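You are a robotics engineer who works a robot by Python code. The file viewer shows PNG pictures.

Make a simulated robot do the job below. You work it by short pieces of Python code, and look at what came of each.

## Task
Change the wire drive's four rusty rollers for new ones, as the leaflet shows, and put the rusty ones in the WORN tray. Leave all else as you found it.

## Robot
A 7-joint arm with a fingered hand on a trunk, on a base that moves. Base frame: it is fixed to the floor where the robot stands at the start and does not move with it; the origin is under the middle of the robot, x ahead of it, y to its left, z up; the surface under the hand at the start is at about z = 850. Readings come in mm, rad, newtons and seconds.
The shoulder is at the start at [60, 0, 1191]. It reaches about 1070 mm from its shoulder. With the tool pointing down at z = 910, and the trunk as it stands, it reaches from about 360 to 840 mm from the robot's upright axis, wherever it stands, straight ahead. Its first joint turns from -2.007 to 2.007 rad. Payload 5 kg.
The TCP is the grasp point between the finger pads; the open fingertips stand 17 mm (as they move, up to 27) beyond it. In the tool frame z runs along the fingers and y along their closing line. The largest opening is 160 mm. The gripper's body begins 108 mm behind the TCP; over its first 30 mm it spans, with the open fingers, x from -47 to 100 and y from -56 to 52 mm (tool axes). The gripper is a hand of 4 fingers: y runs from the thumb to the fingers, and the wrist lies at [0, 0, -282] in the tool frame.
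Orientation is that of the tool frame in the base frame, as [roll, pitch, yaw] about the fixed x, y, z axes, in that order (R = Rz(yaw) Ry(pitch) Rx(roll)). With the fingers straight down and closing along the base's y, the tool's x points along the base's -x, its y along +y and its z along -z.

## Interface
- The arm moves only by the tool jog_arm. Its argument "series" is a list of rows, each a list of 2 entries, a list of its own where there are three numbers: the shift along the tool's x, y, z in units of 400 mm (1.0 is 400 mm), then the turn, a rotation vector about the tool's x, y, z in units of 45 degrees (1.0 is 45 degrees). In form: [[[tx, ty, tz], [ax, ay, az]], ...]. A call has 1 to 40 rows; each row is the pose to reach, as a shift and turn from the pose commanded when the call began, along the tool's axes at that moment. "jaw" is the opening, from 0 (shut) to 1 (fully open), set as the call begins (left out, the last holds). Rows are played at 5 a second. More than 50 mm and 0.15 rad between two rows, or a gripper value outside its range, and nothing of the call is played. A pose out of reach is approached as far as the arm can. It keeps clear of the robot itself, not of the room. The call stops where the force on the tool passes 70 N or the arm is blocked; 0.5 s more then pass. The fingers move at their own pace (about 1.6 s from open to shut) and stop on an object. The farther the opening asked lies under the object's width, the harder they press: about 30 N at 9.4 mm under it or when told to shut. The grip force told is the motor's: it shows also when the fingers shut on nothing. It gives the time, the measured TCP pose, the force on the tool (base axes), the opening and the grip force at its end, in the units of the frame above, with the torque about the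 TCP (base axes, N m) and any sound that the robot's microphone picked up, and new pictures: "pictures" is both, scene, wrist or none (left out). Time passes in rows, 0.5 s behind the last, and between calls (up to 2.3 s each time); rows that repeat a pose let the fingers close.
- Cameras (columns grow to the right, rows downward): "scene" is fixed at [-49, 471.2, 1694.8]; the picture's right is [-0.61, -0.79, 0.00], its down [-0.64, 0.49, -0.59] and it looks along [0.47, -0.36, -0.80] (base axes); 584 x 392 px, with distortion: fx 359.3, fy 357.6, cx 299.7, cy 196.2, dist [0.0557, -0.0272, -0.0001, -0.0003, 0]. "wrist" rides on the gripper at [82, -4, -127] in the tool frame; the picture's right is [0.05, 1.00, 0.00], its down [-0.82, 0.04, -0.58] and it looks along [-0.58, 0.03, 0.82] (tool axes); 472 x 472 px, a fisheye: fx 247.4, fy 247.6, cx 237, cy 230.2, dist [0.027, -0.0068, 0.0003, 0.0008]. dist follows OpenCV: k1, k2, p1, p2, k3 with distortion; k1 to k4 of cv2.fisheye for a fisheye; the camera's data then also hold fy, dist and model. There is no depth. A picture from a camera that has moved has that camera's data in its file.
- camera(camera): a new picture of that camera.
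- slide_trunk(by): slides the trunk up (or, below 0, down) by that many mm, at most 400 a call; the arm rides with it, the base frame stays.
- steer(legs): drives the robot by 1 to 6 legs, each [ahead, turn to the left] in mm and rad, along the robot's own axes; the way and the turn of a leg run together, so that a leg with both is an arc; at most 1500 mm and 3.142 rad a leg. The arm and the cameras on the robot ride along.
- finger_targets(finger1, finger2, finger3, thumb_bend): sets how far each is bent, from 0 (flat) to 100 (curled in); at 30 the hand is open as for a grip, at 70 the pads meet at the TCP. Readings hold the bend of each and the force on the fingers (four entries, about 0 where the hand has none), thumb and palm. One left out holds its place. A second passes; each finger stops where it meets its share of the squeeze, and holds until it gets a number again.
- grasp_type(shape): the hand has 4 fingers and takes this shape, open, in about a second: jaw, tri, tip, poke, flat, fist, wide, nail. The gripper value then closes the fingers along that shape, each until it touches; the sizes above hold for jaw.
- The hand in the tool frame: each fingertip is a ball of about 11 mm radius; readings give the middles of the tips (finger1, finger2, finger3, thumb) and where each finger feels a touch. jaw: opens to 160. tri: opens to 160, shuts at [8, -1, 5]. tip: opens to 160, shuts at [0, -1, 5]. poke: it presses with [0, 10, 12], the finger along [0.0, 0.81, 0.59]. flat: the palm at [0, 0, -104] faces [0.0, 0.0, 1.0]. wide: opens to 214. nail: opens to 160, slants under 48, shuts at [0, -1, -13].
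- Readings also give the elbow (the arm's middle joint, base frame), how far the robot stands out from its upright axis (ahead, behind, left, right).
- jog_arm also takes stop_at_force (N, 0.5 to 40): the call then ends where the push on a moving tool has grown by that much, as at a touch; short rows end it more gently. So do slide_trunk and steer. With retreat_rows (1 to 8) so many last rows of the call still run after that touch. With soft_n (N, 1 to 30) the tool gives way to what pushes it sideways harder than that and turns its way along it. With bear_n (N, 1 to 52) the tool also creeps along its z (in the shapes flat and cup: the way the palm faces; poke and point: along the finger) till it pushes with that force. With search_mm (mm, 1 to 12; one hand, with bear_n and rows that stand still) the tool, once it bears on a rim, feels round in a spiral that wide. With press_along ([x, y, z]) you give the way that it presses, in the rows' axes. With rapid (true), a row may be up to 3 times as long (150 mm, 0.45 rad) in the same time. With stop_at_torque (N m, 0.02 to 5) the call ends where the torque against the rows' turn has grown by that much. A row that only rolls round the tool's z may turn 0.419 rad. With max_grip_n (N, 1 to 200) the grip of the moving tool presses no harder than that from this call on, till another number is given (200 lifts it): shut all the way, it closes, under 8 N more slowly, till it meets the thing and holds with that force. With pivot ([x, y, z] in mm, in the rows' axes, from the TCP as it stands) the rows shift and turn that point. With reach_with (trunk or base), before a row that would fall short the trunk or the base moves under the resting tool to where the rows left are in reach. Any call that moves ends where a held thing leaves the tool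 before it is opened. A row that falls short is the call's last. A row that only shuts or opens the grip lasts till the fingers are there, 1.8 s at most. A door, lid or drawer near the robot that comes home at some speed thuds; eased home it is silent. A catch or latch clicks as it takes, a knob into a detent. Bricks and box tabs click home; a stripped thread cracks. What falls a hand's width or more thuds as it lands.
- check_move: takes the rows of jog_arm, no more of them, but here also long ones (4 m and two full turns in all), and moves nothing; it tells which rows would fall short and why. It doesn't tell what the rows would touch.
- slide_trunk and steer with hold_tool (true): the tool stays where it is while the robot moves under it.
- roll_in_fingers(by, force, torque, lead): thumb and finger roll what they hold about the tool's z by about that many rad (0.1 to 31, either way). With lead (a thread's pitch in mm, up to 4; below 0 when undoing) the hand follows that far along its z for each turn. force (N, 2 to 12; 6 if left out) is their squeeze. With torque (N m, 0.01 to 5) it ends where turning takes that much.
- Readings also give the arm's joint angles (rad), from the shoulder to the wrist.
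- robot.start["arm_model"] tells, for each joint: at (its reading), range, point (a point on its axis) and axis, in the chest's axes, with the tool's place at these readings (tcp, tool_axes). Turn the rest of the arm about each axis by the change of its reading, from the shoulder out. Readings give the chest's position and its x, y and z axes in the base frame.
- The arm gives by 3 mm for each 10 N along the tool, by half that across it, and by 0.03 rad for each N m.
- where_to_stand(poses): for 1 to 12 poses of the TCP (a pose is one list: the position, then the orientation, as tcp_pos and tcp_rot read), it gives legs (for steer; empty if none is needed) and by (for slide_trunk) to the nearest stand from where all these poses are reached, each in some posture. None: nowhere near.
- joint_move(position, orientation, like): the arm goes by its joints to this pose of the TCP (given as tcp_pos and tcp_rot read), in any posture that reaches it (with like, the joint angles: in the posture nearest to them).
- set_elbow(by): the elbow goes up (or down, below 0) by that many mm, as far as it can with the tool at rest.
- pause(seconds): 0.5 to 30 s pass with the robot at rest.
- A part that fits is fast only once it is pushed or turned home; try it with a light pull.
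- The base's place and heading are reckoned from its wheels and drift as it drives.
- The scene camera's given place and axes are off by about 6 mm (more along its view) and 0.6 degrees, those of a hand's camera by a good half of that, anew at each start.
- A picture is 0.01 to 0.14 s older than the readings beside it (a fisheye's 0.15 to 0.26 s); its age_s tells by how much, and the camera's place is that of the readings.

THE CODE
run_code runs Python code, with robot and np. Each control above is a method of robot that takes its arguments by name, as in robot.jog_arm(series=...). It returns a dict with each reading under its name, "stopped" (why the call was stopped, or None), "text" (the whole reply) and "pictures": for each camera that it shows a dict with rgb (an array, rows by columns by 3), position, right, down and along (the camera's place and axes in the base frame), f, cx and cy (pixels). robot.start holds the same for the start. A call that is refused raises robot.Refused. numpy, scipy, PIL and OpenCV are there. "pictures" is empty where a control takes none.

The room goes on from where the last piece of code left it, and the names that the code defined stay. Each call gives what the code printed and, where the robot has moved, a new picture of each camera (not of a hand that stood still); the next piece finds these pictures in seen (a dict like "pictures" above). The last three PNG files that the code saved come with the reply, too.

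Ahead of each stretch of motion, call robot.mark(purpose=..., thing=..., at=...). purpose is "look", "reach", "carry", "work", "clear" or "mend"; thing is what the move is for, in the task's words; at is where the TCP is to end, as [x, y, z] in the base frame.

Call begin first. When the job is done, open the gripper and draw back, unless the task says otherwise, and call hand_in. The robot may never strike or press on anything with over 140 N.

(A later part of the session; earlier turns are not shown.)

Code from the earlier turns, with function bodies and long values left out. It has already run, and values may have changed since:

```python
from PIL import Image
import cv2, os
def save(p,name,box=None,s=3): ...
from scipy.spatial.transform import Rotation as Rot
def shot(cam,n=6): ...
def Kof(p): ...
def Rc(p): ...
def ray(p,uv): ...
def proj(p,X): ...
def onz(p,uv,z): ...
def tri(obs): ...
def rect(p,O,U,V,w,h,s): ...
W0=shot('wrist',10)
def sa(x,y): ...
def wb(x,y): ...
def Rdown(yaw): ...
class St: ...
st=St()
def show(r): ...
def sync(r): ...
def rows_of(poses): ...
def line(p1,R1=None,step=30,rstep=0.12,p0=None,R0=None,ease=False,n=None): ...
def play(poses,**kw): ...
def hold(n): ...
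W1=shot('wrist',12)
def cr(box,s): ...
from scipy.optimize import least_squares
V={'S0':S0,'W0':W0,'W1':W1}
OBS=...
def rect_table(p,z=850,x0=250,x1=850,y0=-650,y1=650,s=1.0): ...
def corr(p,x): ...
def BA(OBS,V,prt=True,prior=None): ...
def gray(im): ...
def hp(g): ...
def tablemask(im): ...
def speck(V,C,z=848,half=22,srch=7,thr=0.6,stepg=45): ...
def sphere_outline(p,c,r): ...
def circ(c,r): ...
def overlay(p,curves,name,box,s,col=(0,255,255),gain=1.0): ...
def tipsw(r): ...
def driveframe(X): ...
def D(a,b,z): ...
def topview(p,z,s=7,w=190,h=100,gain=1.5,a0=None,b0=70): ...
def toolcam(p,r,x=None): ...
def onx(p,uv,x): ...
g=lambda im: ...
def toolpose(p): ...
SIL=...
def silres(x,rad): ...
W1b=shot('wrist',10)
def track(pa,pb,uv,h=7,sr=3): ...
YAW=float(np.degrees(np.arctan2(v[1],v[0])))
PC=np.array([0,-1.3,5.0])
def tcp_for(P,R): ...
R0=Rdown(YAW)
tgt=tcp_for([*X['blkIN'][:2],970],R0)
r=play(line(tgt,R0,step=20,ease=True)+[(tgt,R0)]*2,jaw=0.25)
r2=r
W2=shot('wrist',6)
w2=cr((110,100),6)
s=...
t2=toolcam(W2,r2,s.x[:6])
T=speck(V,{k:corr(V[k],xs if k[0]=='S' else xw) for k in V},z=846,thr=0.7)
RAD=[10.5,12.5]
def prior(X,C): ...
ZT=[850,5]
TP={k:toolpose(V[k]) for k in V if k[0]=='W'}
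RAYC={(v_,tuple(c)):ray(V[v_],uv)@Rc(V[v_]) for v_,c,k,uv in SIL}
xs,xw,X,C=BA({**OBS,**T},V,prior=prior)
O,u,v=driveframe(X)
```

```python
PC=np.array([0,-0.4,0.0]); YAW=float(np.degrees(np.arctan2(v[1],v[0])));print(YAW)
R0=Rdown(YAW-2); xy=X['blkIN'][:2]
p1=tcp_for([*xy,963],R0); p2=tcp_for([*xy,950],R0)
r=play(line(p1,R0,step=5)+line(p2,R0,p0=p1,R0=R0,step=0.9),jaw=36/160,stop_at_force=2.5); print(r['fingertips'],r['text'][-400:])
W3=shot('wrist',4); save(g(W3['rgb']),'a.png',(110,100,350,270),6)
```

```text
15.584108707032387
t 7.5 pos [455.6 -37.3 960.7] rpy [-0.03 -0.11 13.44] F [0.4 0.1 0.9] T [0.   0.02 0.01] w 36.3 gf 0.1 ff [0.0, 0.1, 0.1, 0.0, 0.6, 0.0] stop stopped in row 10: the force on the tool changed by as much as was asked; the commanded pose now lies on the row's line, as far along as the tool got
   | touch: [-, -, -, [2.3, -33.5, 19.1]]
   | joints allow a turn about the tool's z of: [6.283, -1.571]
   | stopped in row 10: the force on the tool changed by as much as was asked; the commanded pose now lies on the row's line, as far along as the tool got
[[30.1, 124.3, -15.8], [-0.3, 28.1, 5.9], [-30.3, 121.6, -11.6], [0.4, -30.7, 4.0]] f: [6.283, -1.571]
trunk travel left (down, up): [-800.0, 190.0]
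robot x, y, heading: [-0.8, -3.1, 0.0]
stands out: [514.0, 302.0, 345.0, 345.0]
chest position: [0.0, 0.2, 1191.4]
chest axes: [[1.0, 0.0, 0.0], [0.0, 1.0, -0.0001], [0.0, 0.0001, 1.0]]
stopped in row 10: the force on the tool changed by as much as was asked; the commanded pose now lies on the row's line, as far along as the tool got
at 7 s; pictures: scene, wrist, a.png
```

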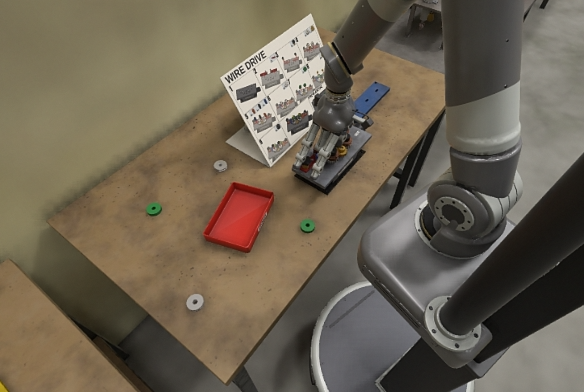

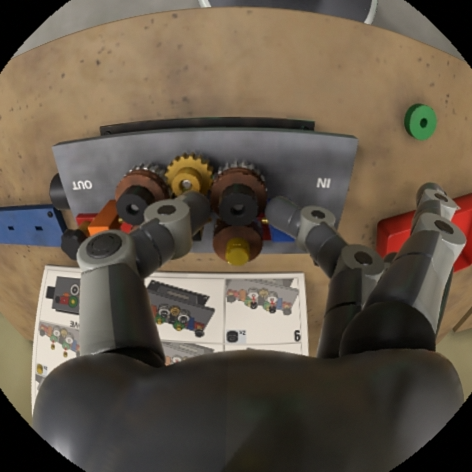

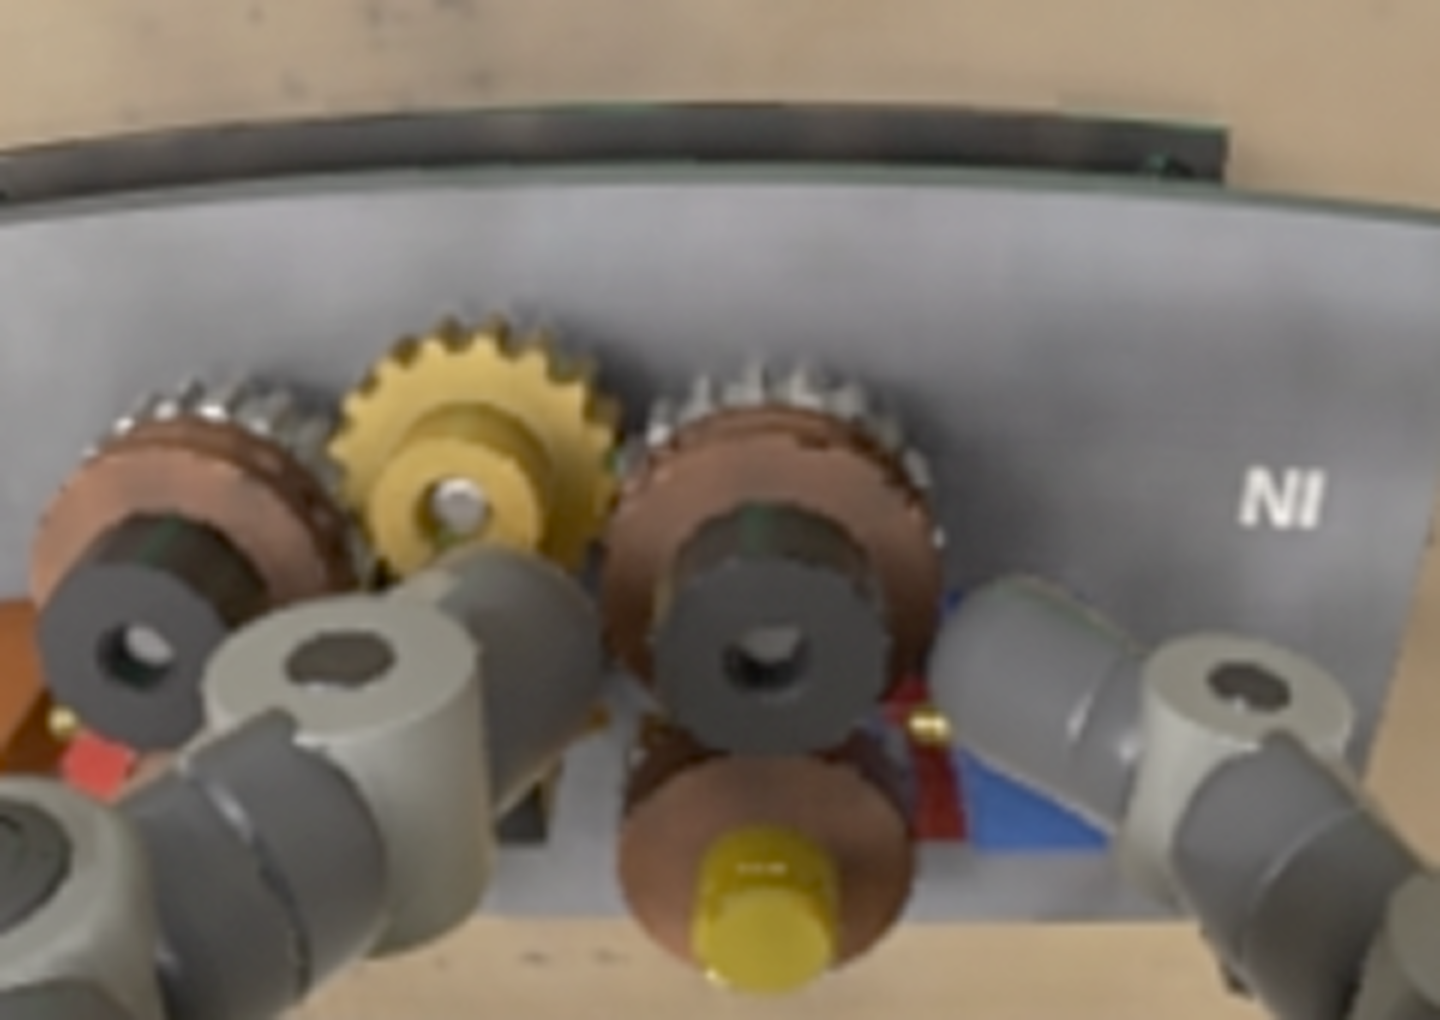

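```python
r=play(hold(4),jaw=0,max_grip_n=15); print(r['fingertips'])
W4=shot('wrist',4); save(g(W4['rgb']),'a.png',(160,140,320,270),8)
```

```text
t 9.6 pos [456.  -37.4 960.5] rpy [-0.03 -0.11 13.44] F [ 0.8  0.4 -0.3] T [-0.01 -0.03  0.03] w 22.8 gf 6.9 ff [0.1, 6.3, 0.0, 0.0, 6.7, 0.0] stop None
   | mean force: [0.43, -0.34, 0.34]
   | touch: [-, [2.0, 13.6, 5.7], -, [1.0, -12.9, 4.3]]
   | joints allow a turn about the tool's z of: [6.283, -1.571]
[[30.2, 96.7, 3.3], [-0.1, 21.8, 5.7], [-30.1, 101.6, 2.1], [0.5, -23.1, 3.3]]
at 10 s; pictures: scene, wrist, a.png
```

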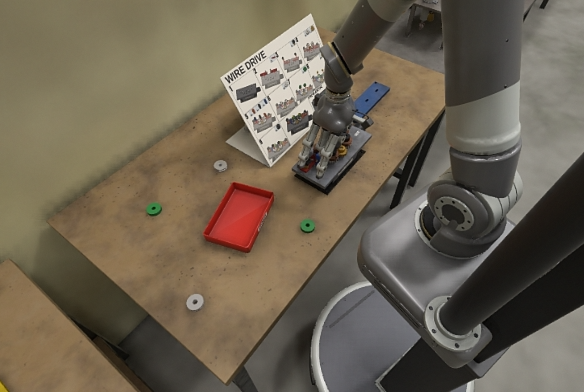

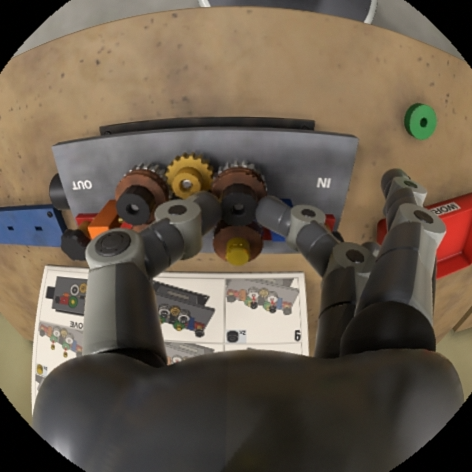

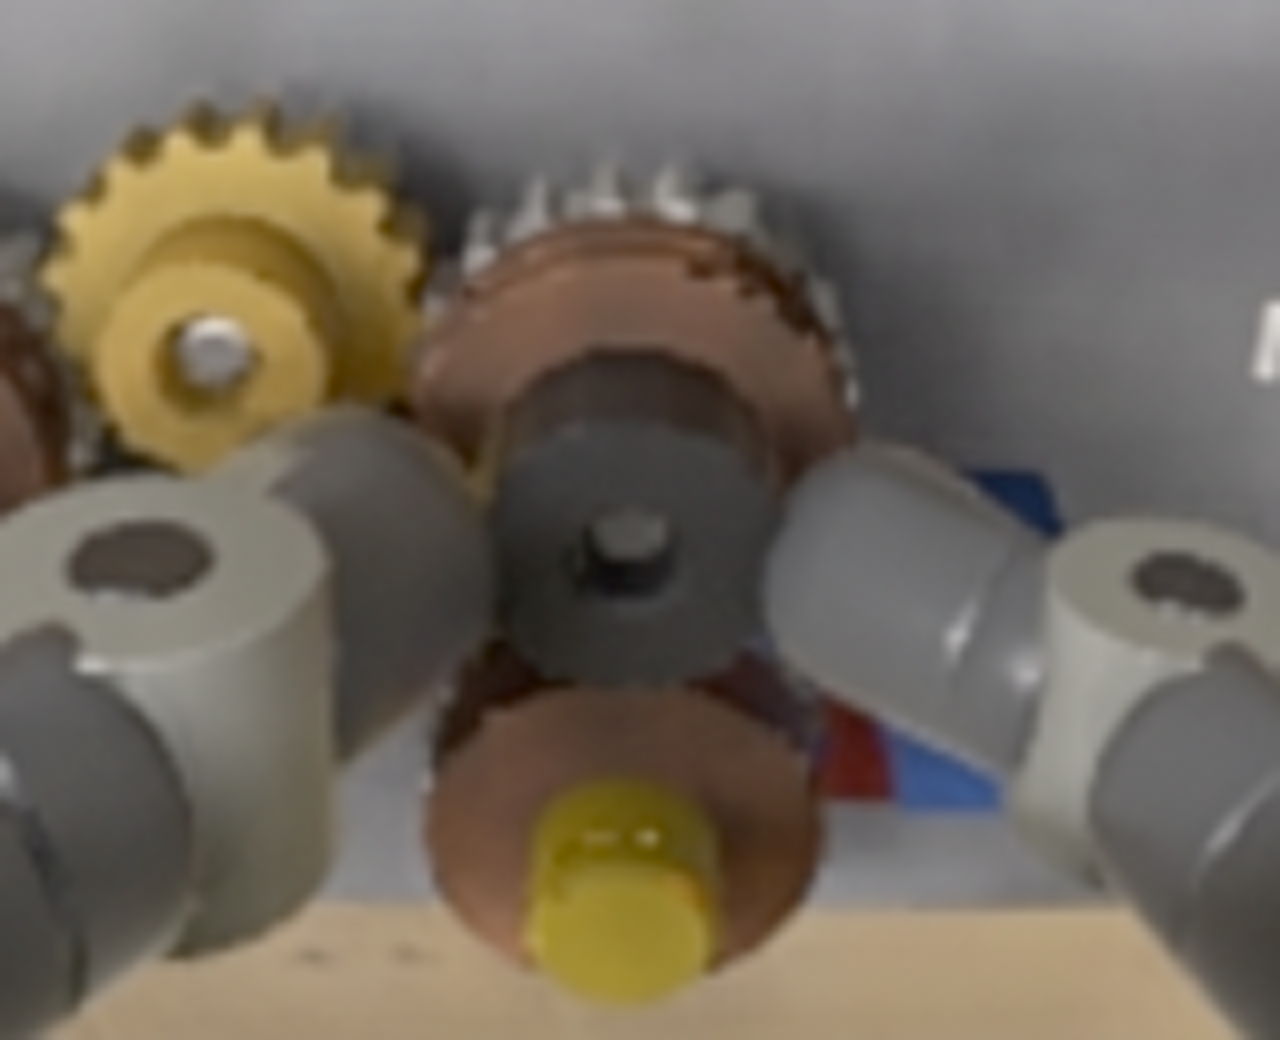

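```python
robot.mark(purpose='work',thing='black cap on the IN drive roller',at=[456,-37.4,985])
r=play(hold(3),jaw=13/160,max_grip_n=25); print(r['fingertips'],r['bend'])
pg=st.p.copy()
r=play(line(st.p+[0,0,22],step=1.6),stop_at_force=15); print(r['fingertips'],r['bend'])
W5=shot('wrist',4); save(g(W5['rgb']),'a.png',(160,120,320,270),8)
```

```text
t 10.7 pos [456.  -37.3 960.4] rpy [ 0.09 -0.11 13.44] F [ 2.2  0.8 -0.8] T [0.01 0.02 0.03] w 21.9 gf 17.9 ff [0.1, 12.1, 0.9, 0.0, 13.3, 0.0] stop None
   | mean force: [1.08, -0.2, 0.0]
   | touch: [-, [2.7, 13.0, 5.8], [-35.8, 88.4, 7.7], [1.3, -13.2, 3.5]]
   | joints allow a turn about the tool's z of: [6.283, -1.571]
[[29.6, 94.6, 3.8], [0.1, 19.7, 5.7], [-30.6, 96.0, 4.0], [0.5, -23.1, 3.3]] [27.0, 65.0, 26.0, 65.0]
t 12.5 pos [456.6 -37.7 963.2] rpy [ 0.09 -0.23 13.44] F [ 2.8  0.6 -4.1] T [ 0.05 -0.03  0.03] w 19.6 gf 23.0 ff [0.1, 20.9, 0.7, 0.0, 20.9, 0.1] stop stopped in row 7: the force on the tool changed by as much as was asked; the commanded pose now lies on the row's line, as far along as the tool got
   | touch: [-, [1.6, 12.8, 5.8], [-34.7, 89.0, 8.7], [1.2, -13.2, 5.3]]
   | joints allow a turn about the tool's z of: [6.283, -1.571]
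   | stopped in row 7: the force on the tool changed by as much as was asked; the commanded pose now lies on the row's line, as far along as the tool got
[[29.8, 95.4, 6.0], [0.1, 19.7, 5.7], [-30.6, 96.0, 4.0], [0.2, -22.5, 3.3]] [27.0, 65.0, 26.0, 65.0]
at 12 s; pictures: scene, wrist, a.png
```

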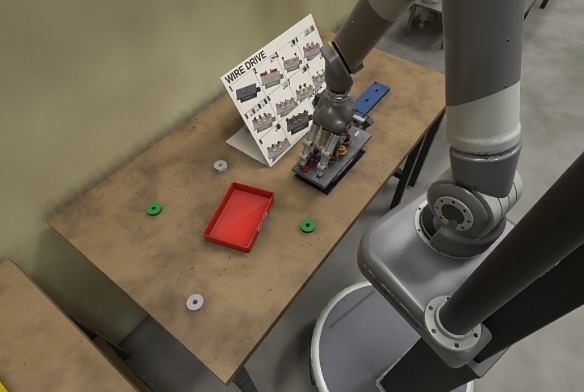

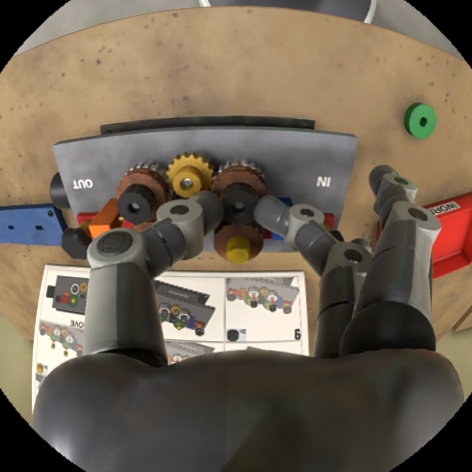

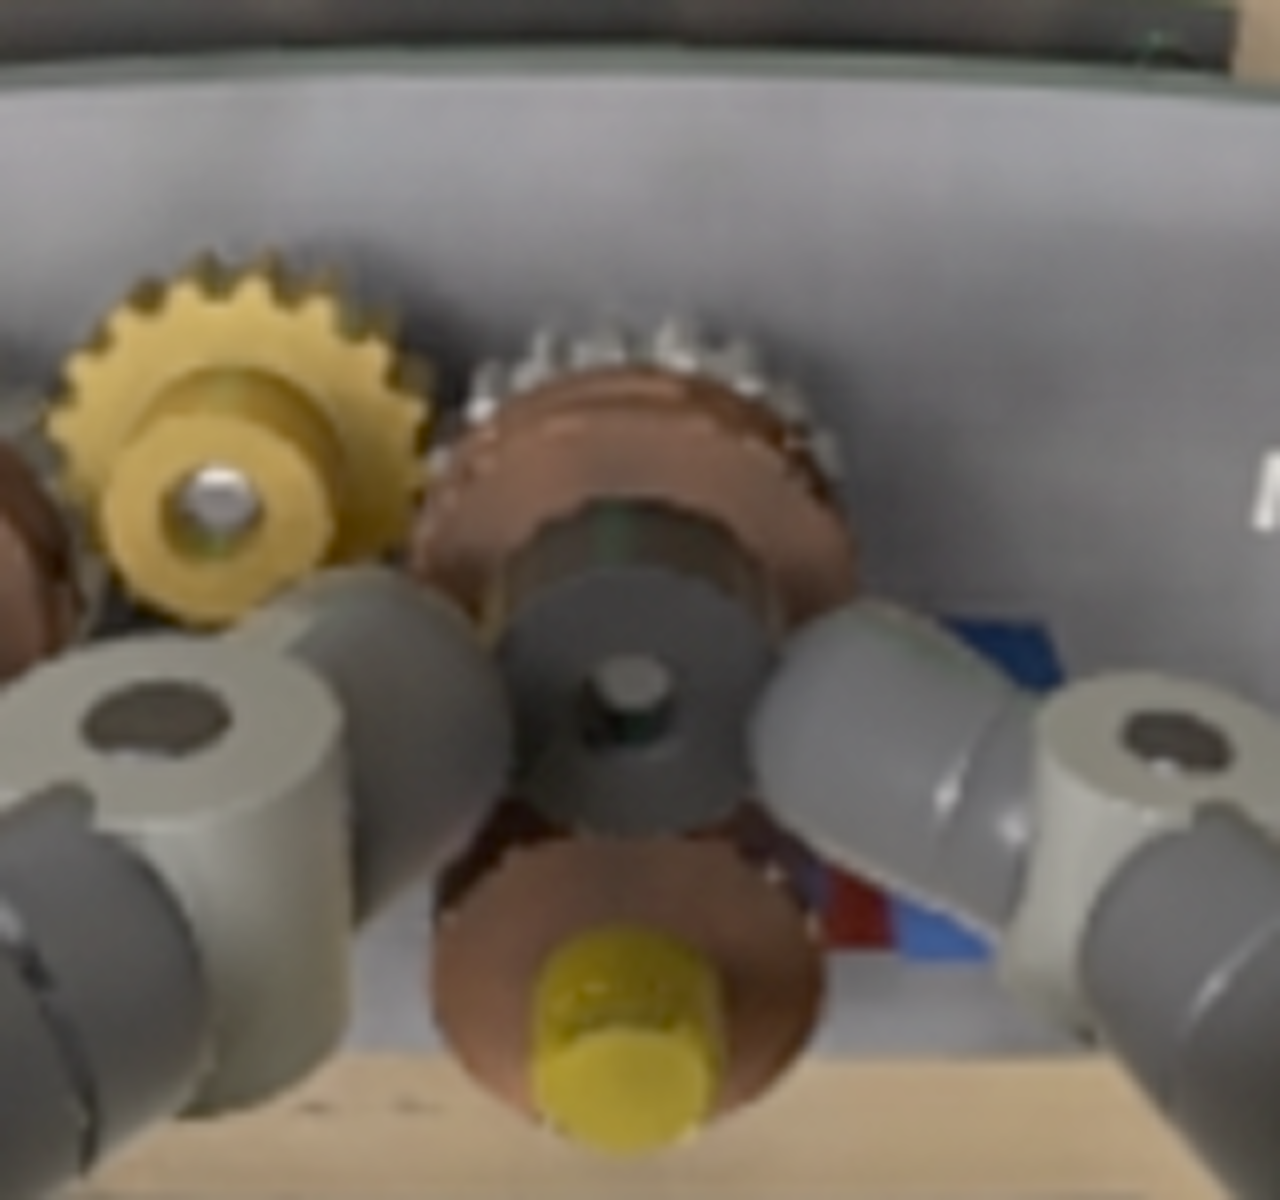

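```python
W5=shot('wrist',12)
def z180(p,box,s): 
    im=p['rgb'][box[1]:box[3],box[0]:box[2]][::-1,::-1]; return cv2.resize(im,None,fx=s,fy=s,interpolation=cv2.INTER_LANCZOS4)
A=[z180(W1,(236,250,308,312),10),z180(W1b,(236,250,308,312),10)];B=[z180(W2,(220,270,292,332),10),z180(W5,(226,270,298,332),10)]
Image.fromarray(np.vstack([np.hstack(A),np.hstack(B)])).save('a.png')
Image.fromarray(z180(W0,(175,280,300,365),11)).save('b.png')
```

```text
at 12 s; pictures: a.png, b.png
```

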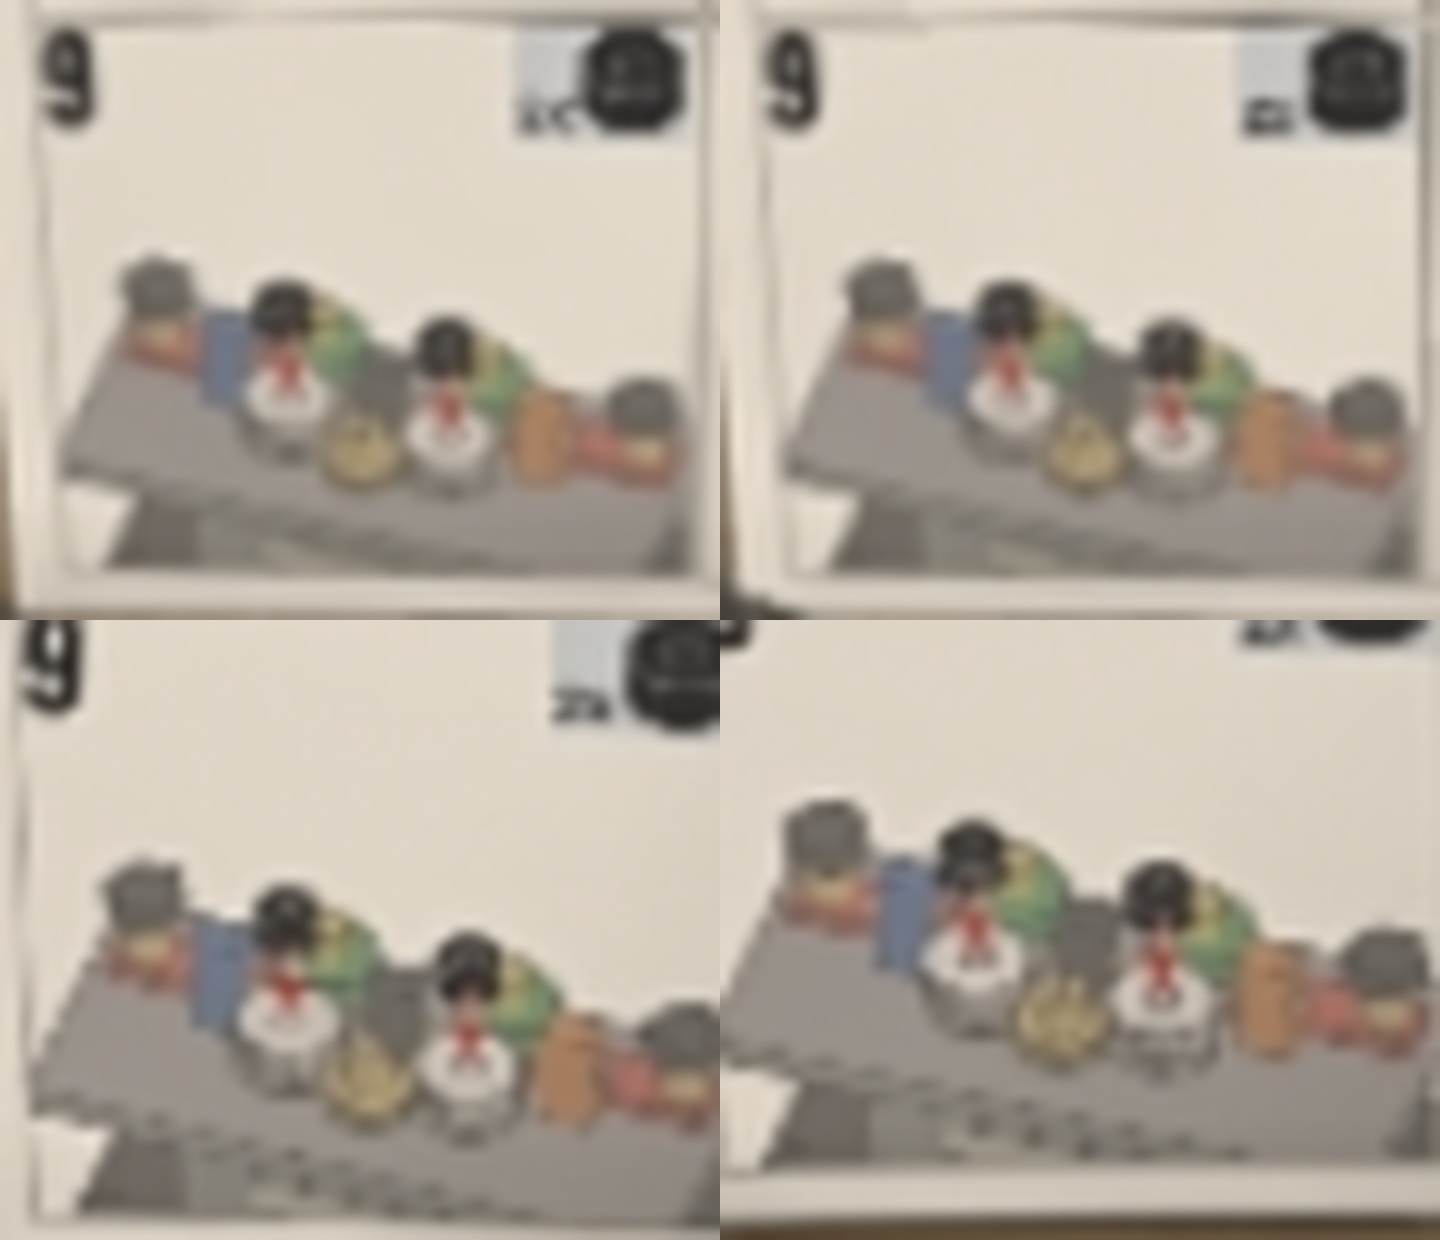

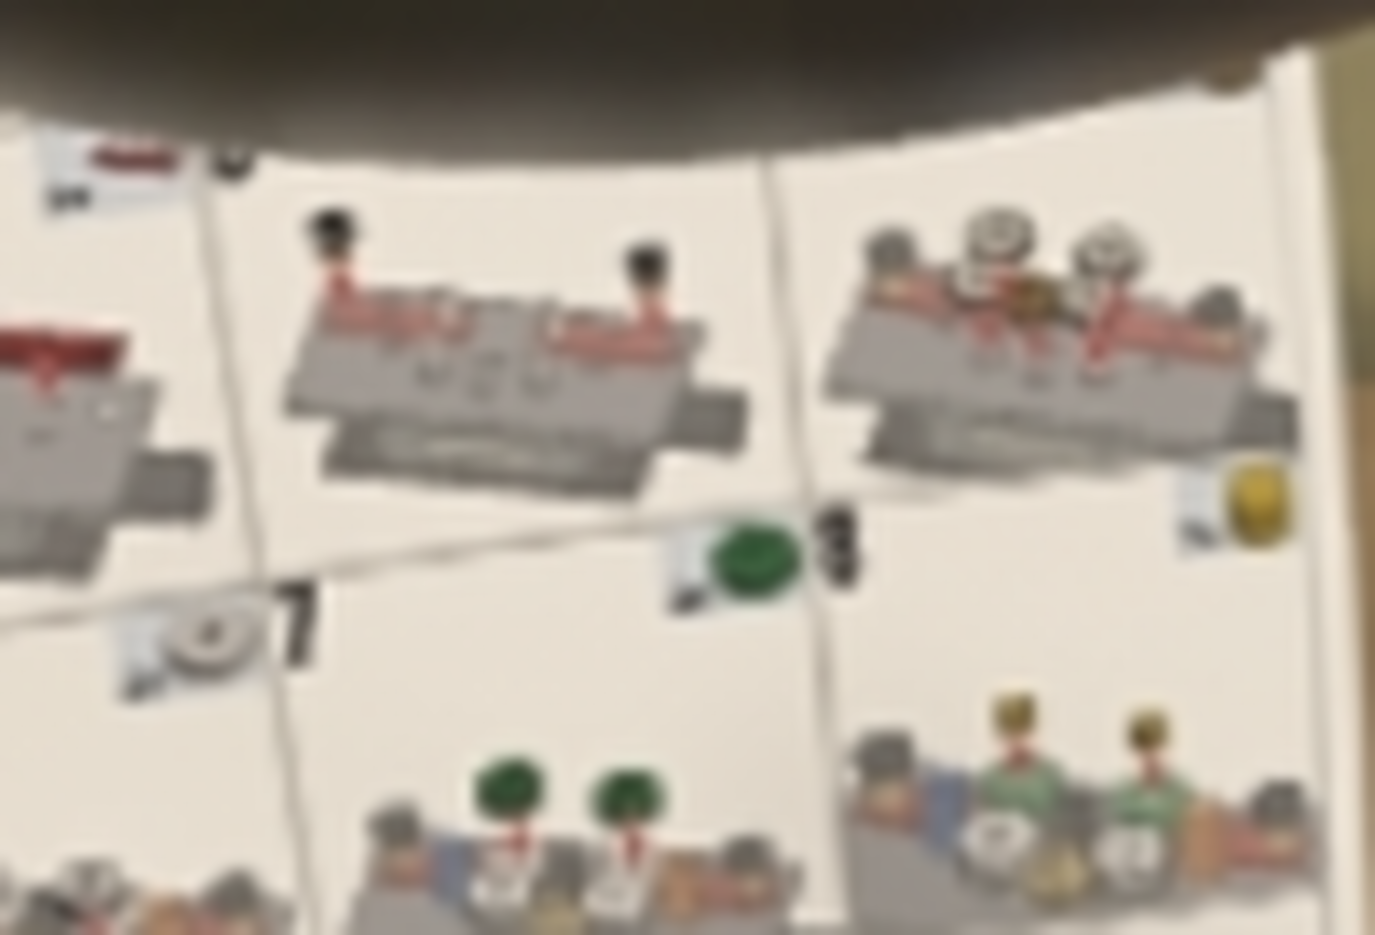

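```python
def rz(d): return Rot.from_euler('z',d,degrees=True)
pn=st.p+[-0.4,0.3,-1.3]; Rn=st.R
for d in (3,6,9):
    r=play(line(pn,rz(d)*Rn,n=2)+[(pn,rz(d)*Rn)]*2,stop_at_torque=0.45); print(r['fingertips'])
    if r['stopped'] or max(r['finger forces'][0],r['finger forces'][2])>4: break
W6=shot('wrist',6); save(g(W6['rgb']),'a.png',(160,120,320,270),8)
```

```text
t 13.3 pos [456.8 -37.5 963.2] rpy [-0.15 -0.06 16.19] F [ 2.8  0.2 -3.8] T [ 0.01 -0.01 -0.08] w 19.7 gf 22.0 ff [0.1, 20.7, 0.1, 0.0, 19.1, 0.1] stop None
   | mean force: [2.76, 0.02, -3.55]
   | touch: [-, [2.0, 13.1, 5.5], -, [2.6, -12.5, 4.6]]
   | joints allow a turn about the tool's z of: [6.283, -1.571]
[[29.8, 95.4, 6.0], [0.1, 19.7, 5.7], [-30.3, 94.8, 4.2], [0.2, -22.5, 3.3]]
t 14.2 pos [456.5 -37.3 963.2] rpy [-0.09 -0.29 19.06] F [ 2.4 -0.2 -2.9] T [ 0.    0.   -0.11] w 19.7 gf 21.4 ff [0.0, 20.6, 0.0, 0.0, 19.2, 0.1] stop None
   | mean force: [2.33, 0.47, -3.23]
   | touch: [-, [0.3, 13.4, 6.1], -, [2.2, -13.2, 5.8]]
   | joints allow a turn about the tool's z of: [6.283, -1.571]
[[29.8, 95.4, 6.0], [0.1, 19.7, 5.7], [-30.3, 94.8, 4.2], [0.2, -22.5, 3.3]]
t 15.1 pos [456.4 -37.4 963.3] rpy [ 0.32 -0.06 22.32] F [ 2.1  1.6 -3.2] T [ 0.    0.   -0.16] w 19.6 gf 22.1 ff [0.1, 20.1, 0.0, 0.1, 18.2, 0.1] stop None
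   | mean force: [1.5, 1.83, -2.65]
   | touch: [-, [0.4, 13.6, 6.4], -, [0.9, -12.8, 4.9]]
   | joints allow a turn about the tool's z of: [6.283, -1.396]
[[29.8, 95.4, 6.0], [0.1, 19.7, 5.7], [-30.3, 94.8, 4.2], [0.2, -22.5, 3.3]]
at 15 s; pictures: scene, wrist, a.png
```

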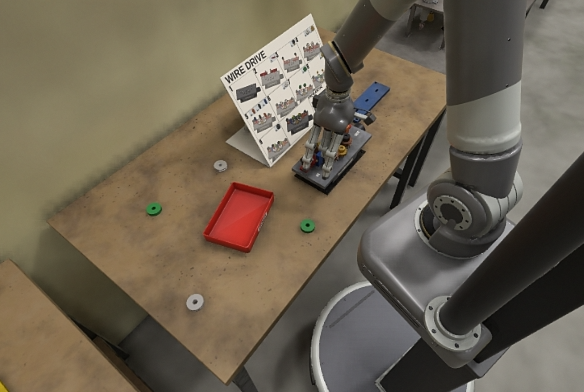

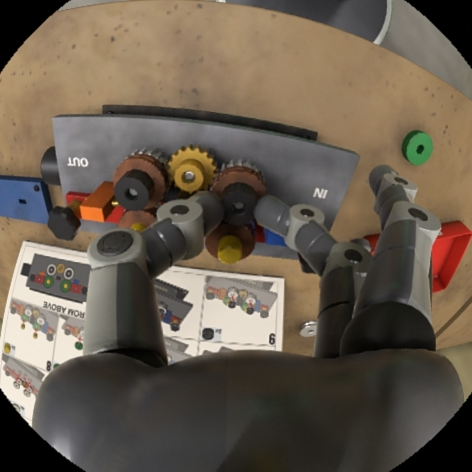

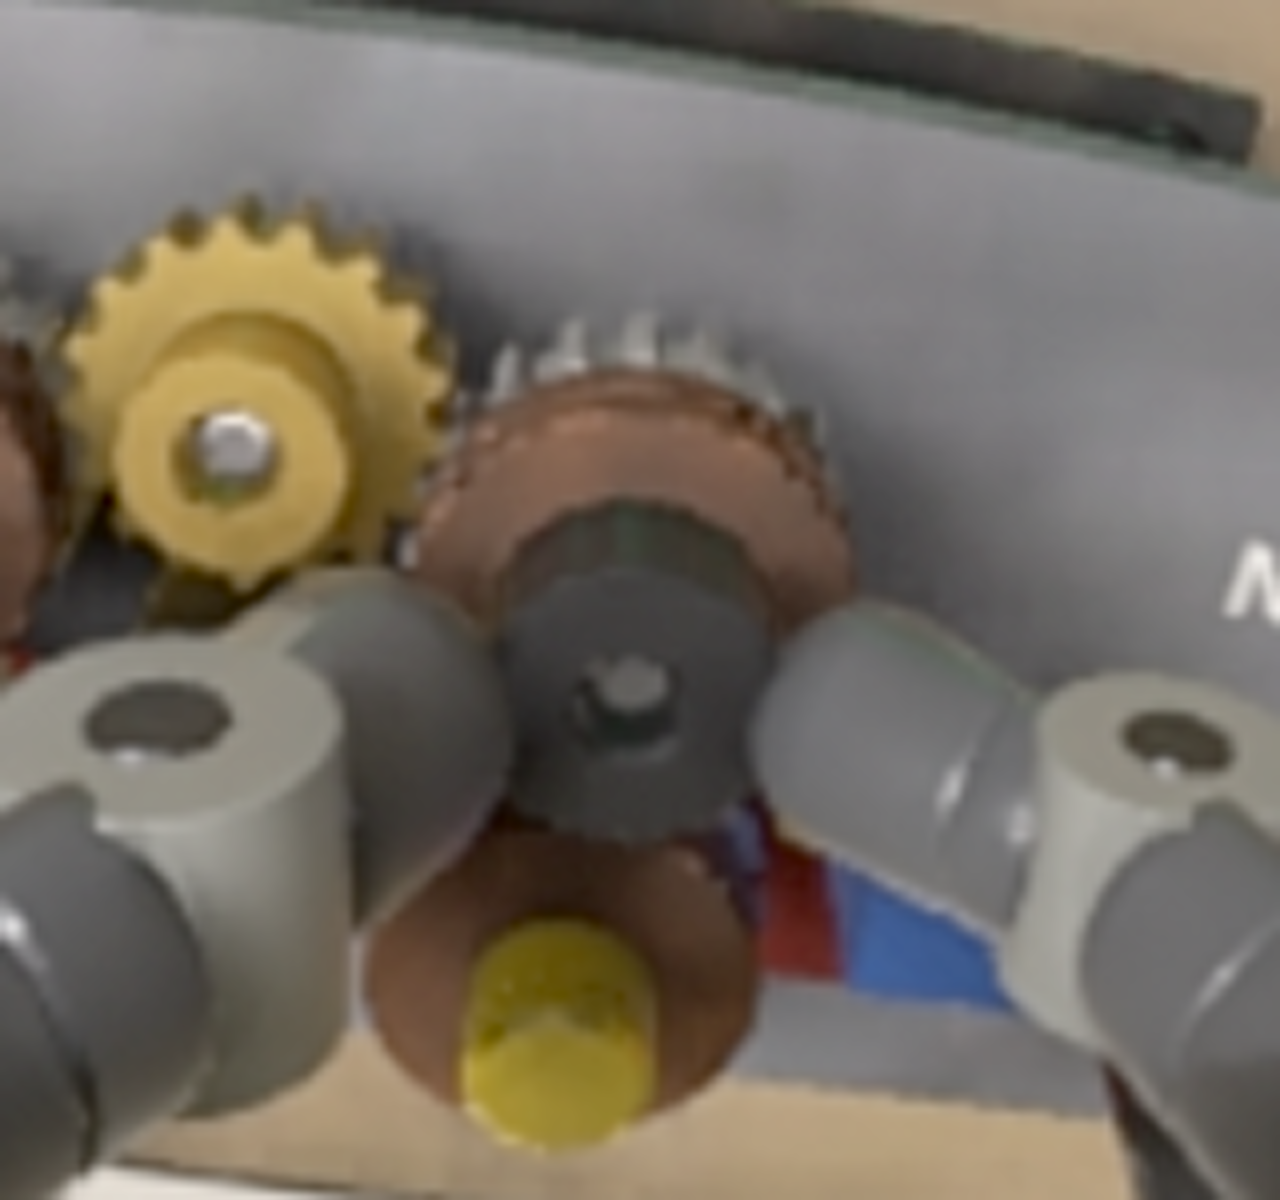

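```python
def nutview(p,c,s=14,h=22,gain=2.2):
    im=rect(p,c-h*u+h*v,u,-v,2*h,2*h,s); return (255*(im/255.)**(1/gain)).astype(np.uint8)
W6=shot('wrist',12)
ims=[nutview(corr(p,xw),X['blkIN']) for p in (W3,W5,W6)]
ims2=[nutview(corr(p,xw),X['blkIN']-[0,0,14]) for p in (W3,W5,W6)]
im=np.vstack([np.hstack(ims),np.hstack(ims2)]).astype(np.float32)
Image.fromarray(np.clip((im-70)*2.2,0,255).astype(np.uint8)).save('a.png')
for sig in (2.5,10):
    s=least_squares(lambda x:np.r_[np.concatenate(silres(x[:6],x[6:]))/.5,x[:3]/[3,3,sig],(x[3:6]-xw[3:])/.002,(x[6:]-11)/2],np.r_[np.zeros(6),11,11])
    print(s.x[:3],np.degrees(s.x[3:6]),s.x[6:])
```

```text
[ 0.47  1.61 -4.34] [-0.47 -0.67  0.13] [10.18 12.72]
[ 0.47  1.65 -4.52] [-0.47 -0.67  0.13] [10.14 12.66]
at 15 s; pictures: a.png
```

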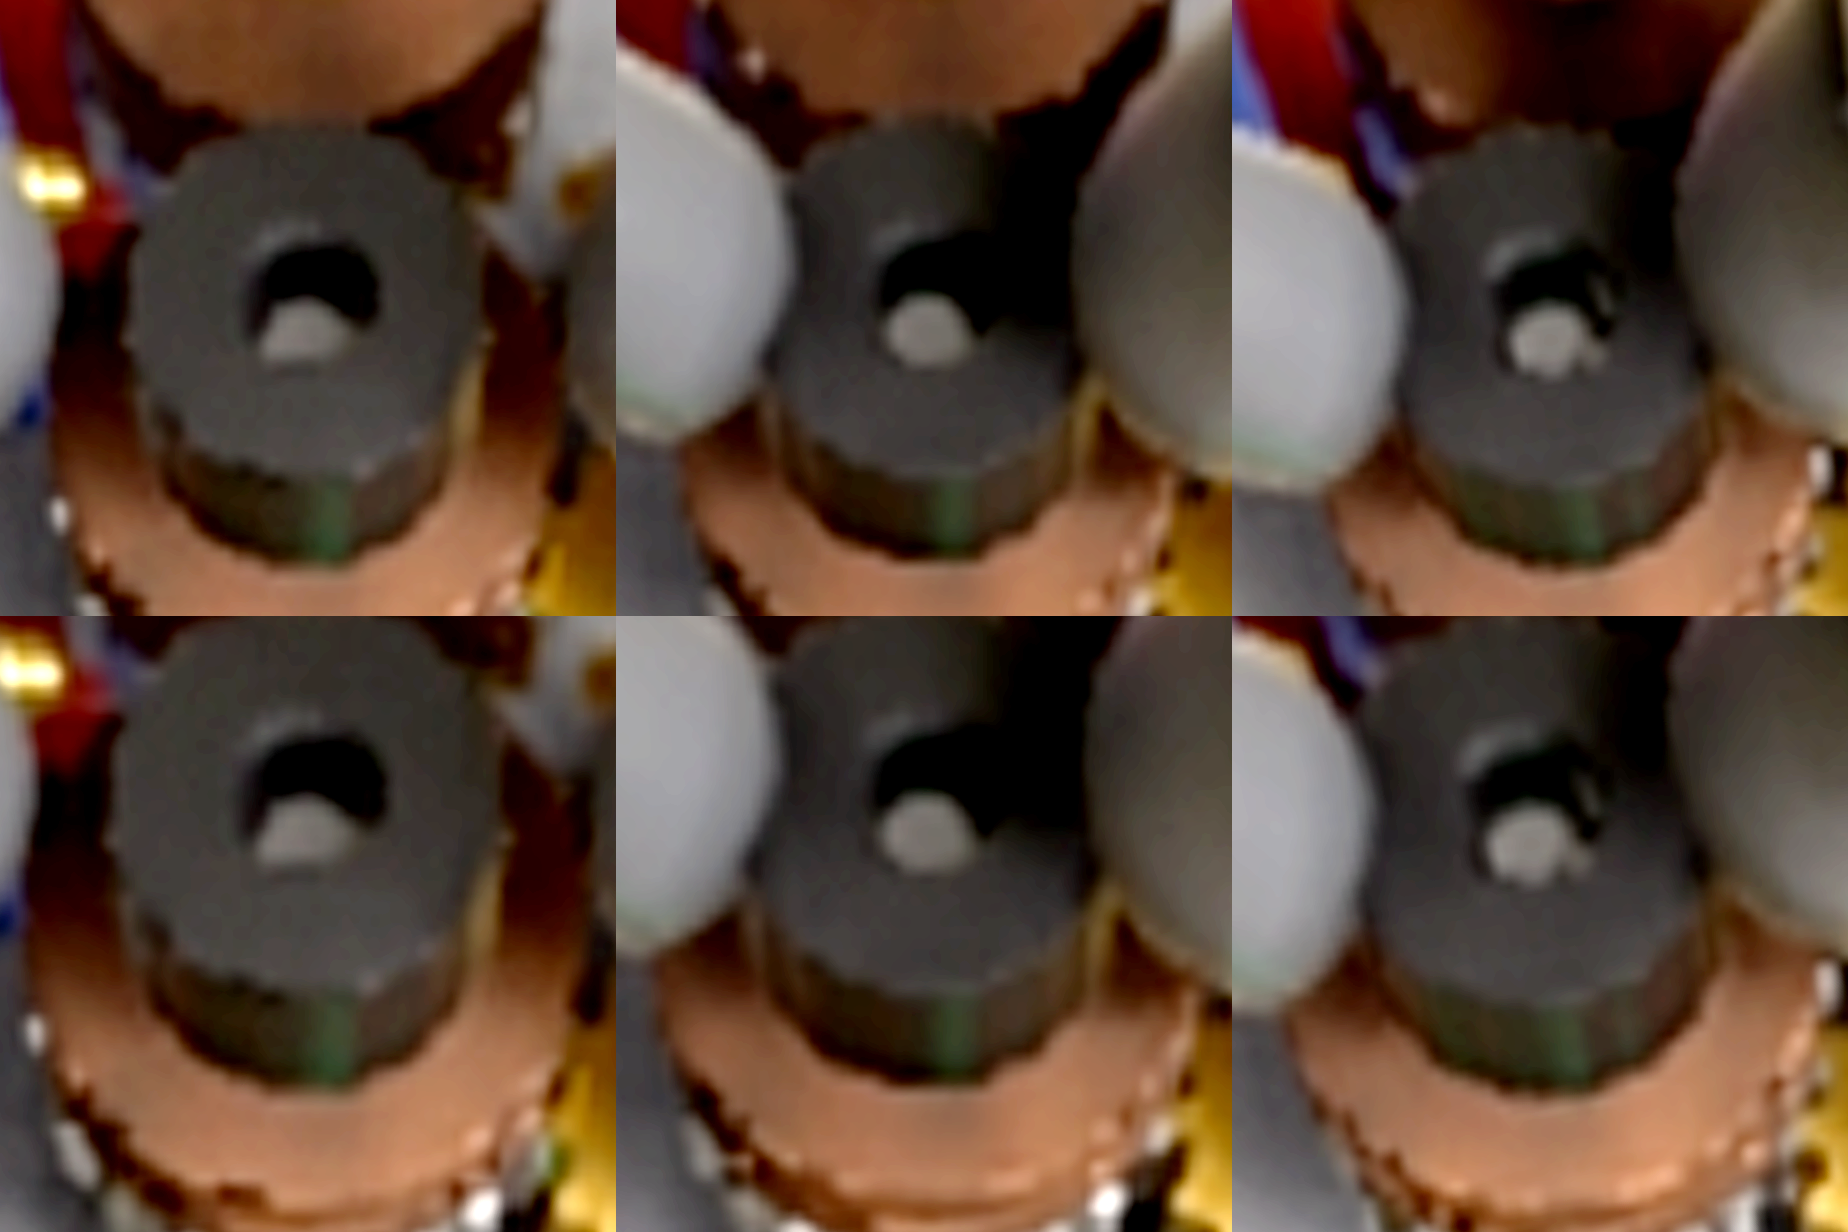

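```python
Rq=Rdown(YAW+1)
r=play(line(st.p,Rq,n=2)+line(st.p+[0,0,9],Rq,R0=Rq,n=8),stop_at_force=22); print(r['fingertips'])
W7=shot('wrist',6); save(g(W7['rgb']),'a.png',(160,120,320,270),8)
```

```text
t 17.6 pos [456.5 -34.6 971.3] rpy [ 0.15  0.06 16.59] F [ 1.1  3.8 -2. ] T [ 0.09 -0.02  0.  ] w 13.7 gf 9.0 ff [0.0, 9.1, 0.0, 0.1, 5.2, 0.1] stop None
   | touch: [-, [1.6, 10.7, 16.0], -, [1.8, -14.4, 16.2]]
   | joints allow a turn about the tool's z of: [6.283, -0.873]
[[29.8, 95.4, 6.0], [0.2, 12.9, 4.1], [-30.3, 94.8, 4.2], [0.4, -14.3, 2.0]]
at 18 s; pictures: scene, wrist, a.png
```

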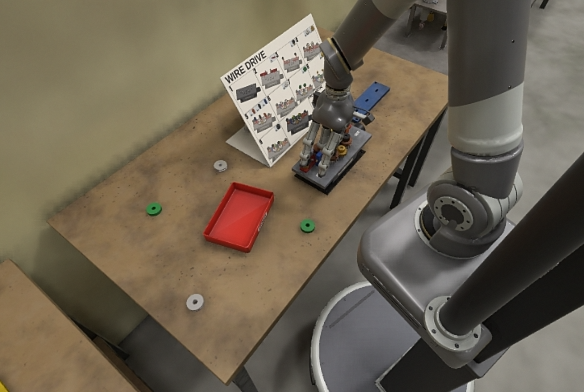

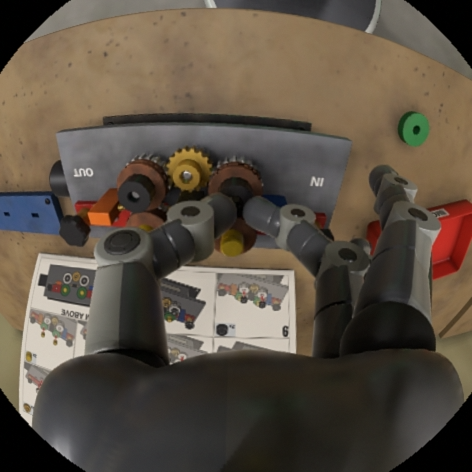

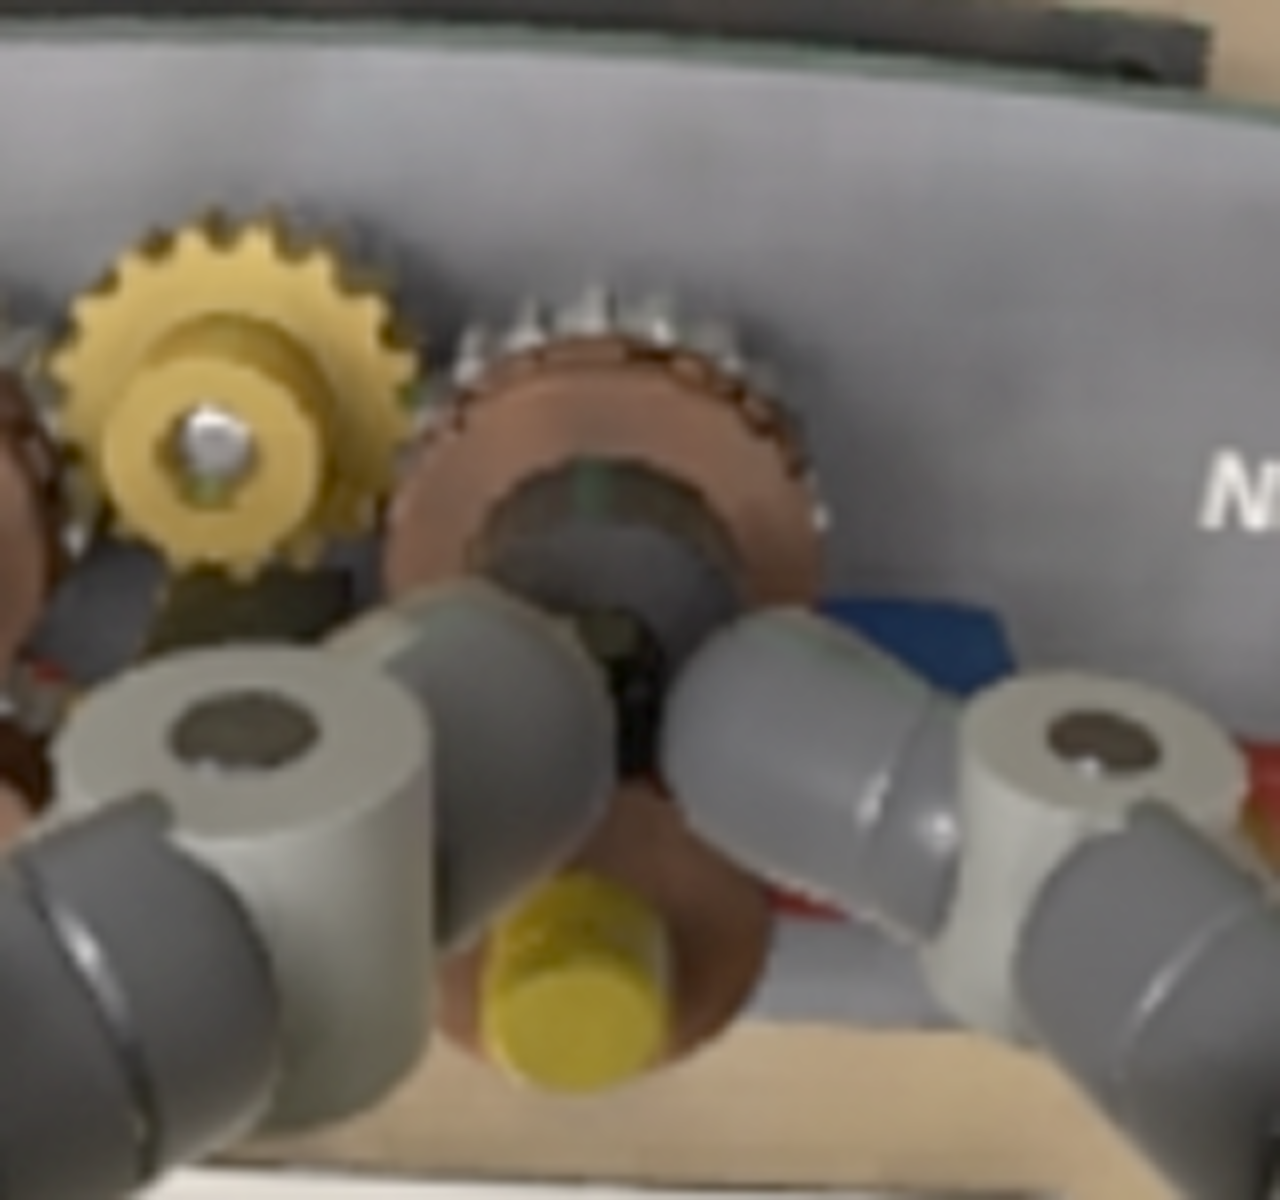

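```python
def Rdir(ang,tilt=0):
    # fingers (tool +y) toward drive angle ang (deg from +u toward +v); tilt>0 lowers the thumb side
    return Rdown(YAW+ang-180)*Rot.from_euler('x',-tilt,degrees=True)
print(Rdir(60,3).apply([0,-25,0]))
NI=np.array([455.0,-38.2,955.5])
Rg=Rdir(61,3)
robot.mark(purpose='mend',thing='black nut on the IN drive roller',at=[455,-38,959])
pa=np.array([456.0,-37,984]); pb=np.array([455,-38.2,978])
ps=line(pa,n=3); L=line(pb,Rg,p0=pa,R0=st.R,n=22,ease=True)
r=play(ps+L+[L[-1]]*3,jaw=33/160,max_grip_n=200); print(r['fingertips'],r['joint angles'])
W8=shot('wrist',6); r8=r; save(g(W8['rgb']),'a.png',(110,80,370,300),6)
```

```text
[-24.18   6.22  -1.31]
t 23.4 pos [453.2 -38.1 978.7] rpy [   2.73   -0.17 -103.11] F [-0.3 -0.1 -1.2] T [ 0.04 -0.03  0.  ] w 33.0 gf 0.0 ff [0.0, 0.0, 0.0, 0.1, 0.1, 0.0] stop None
   | mean force: [0.22, 0.26, -0.13]
   | joints allow a turn about the tool's z of: [5.061, -2.967]
[[30.2, 124.8, -14.5], [0.3, 27.3, 6.0], [-30.0, 124.8, -14.5], [-0.5, -28.2, 4.4]] [-0.469, 0.267, -0.604, 2.304, 0.084, 0.679, -0.272]
at 23 s; pictures: scene, wrist, a.png
```

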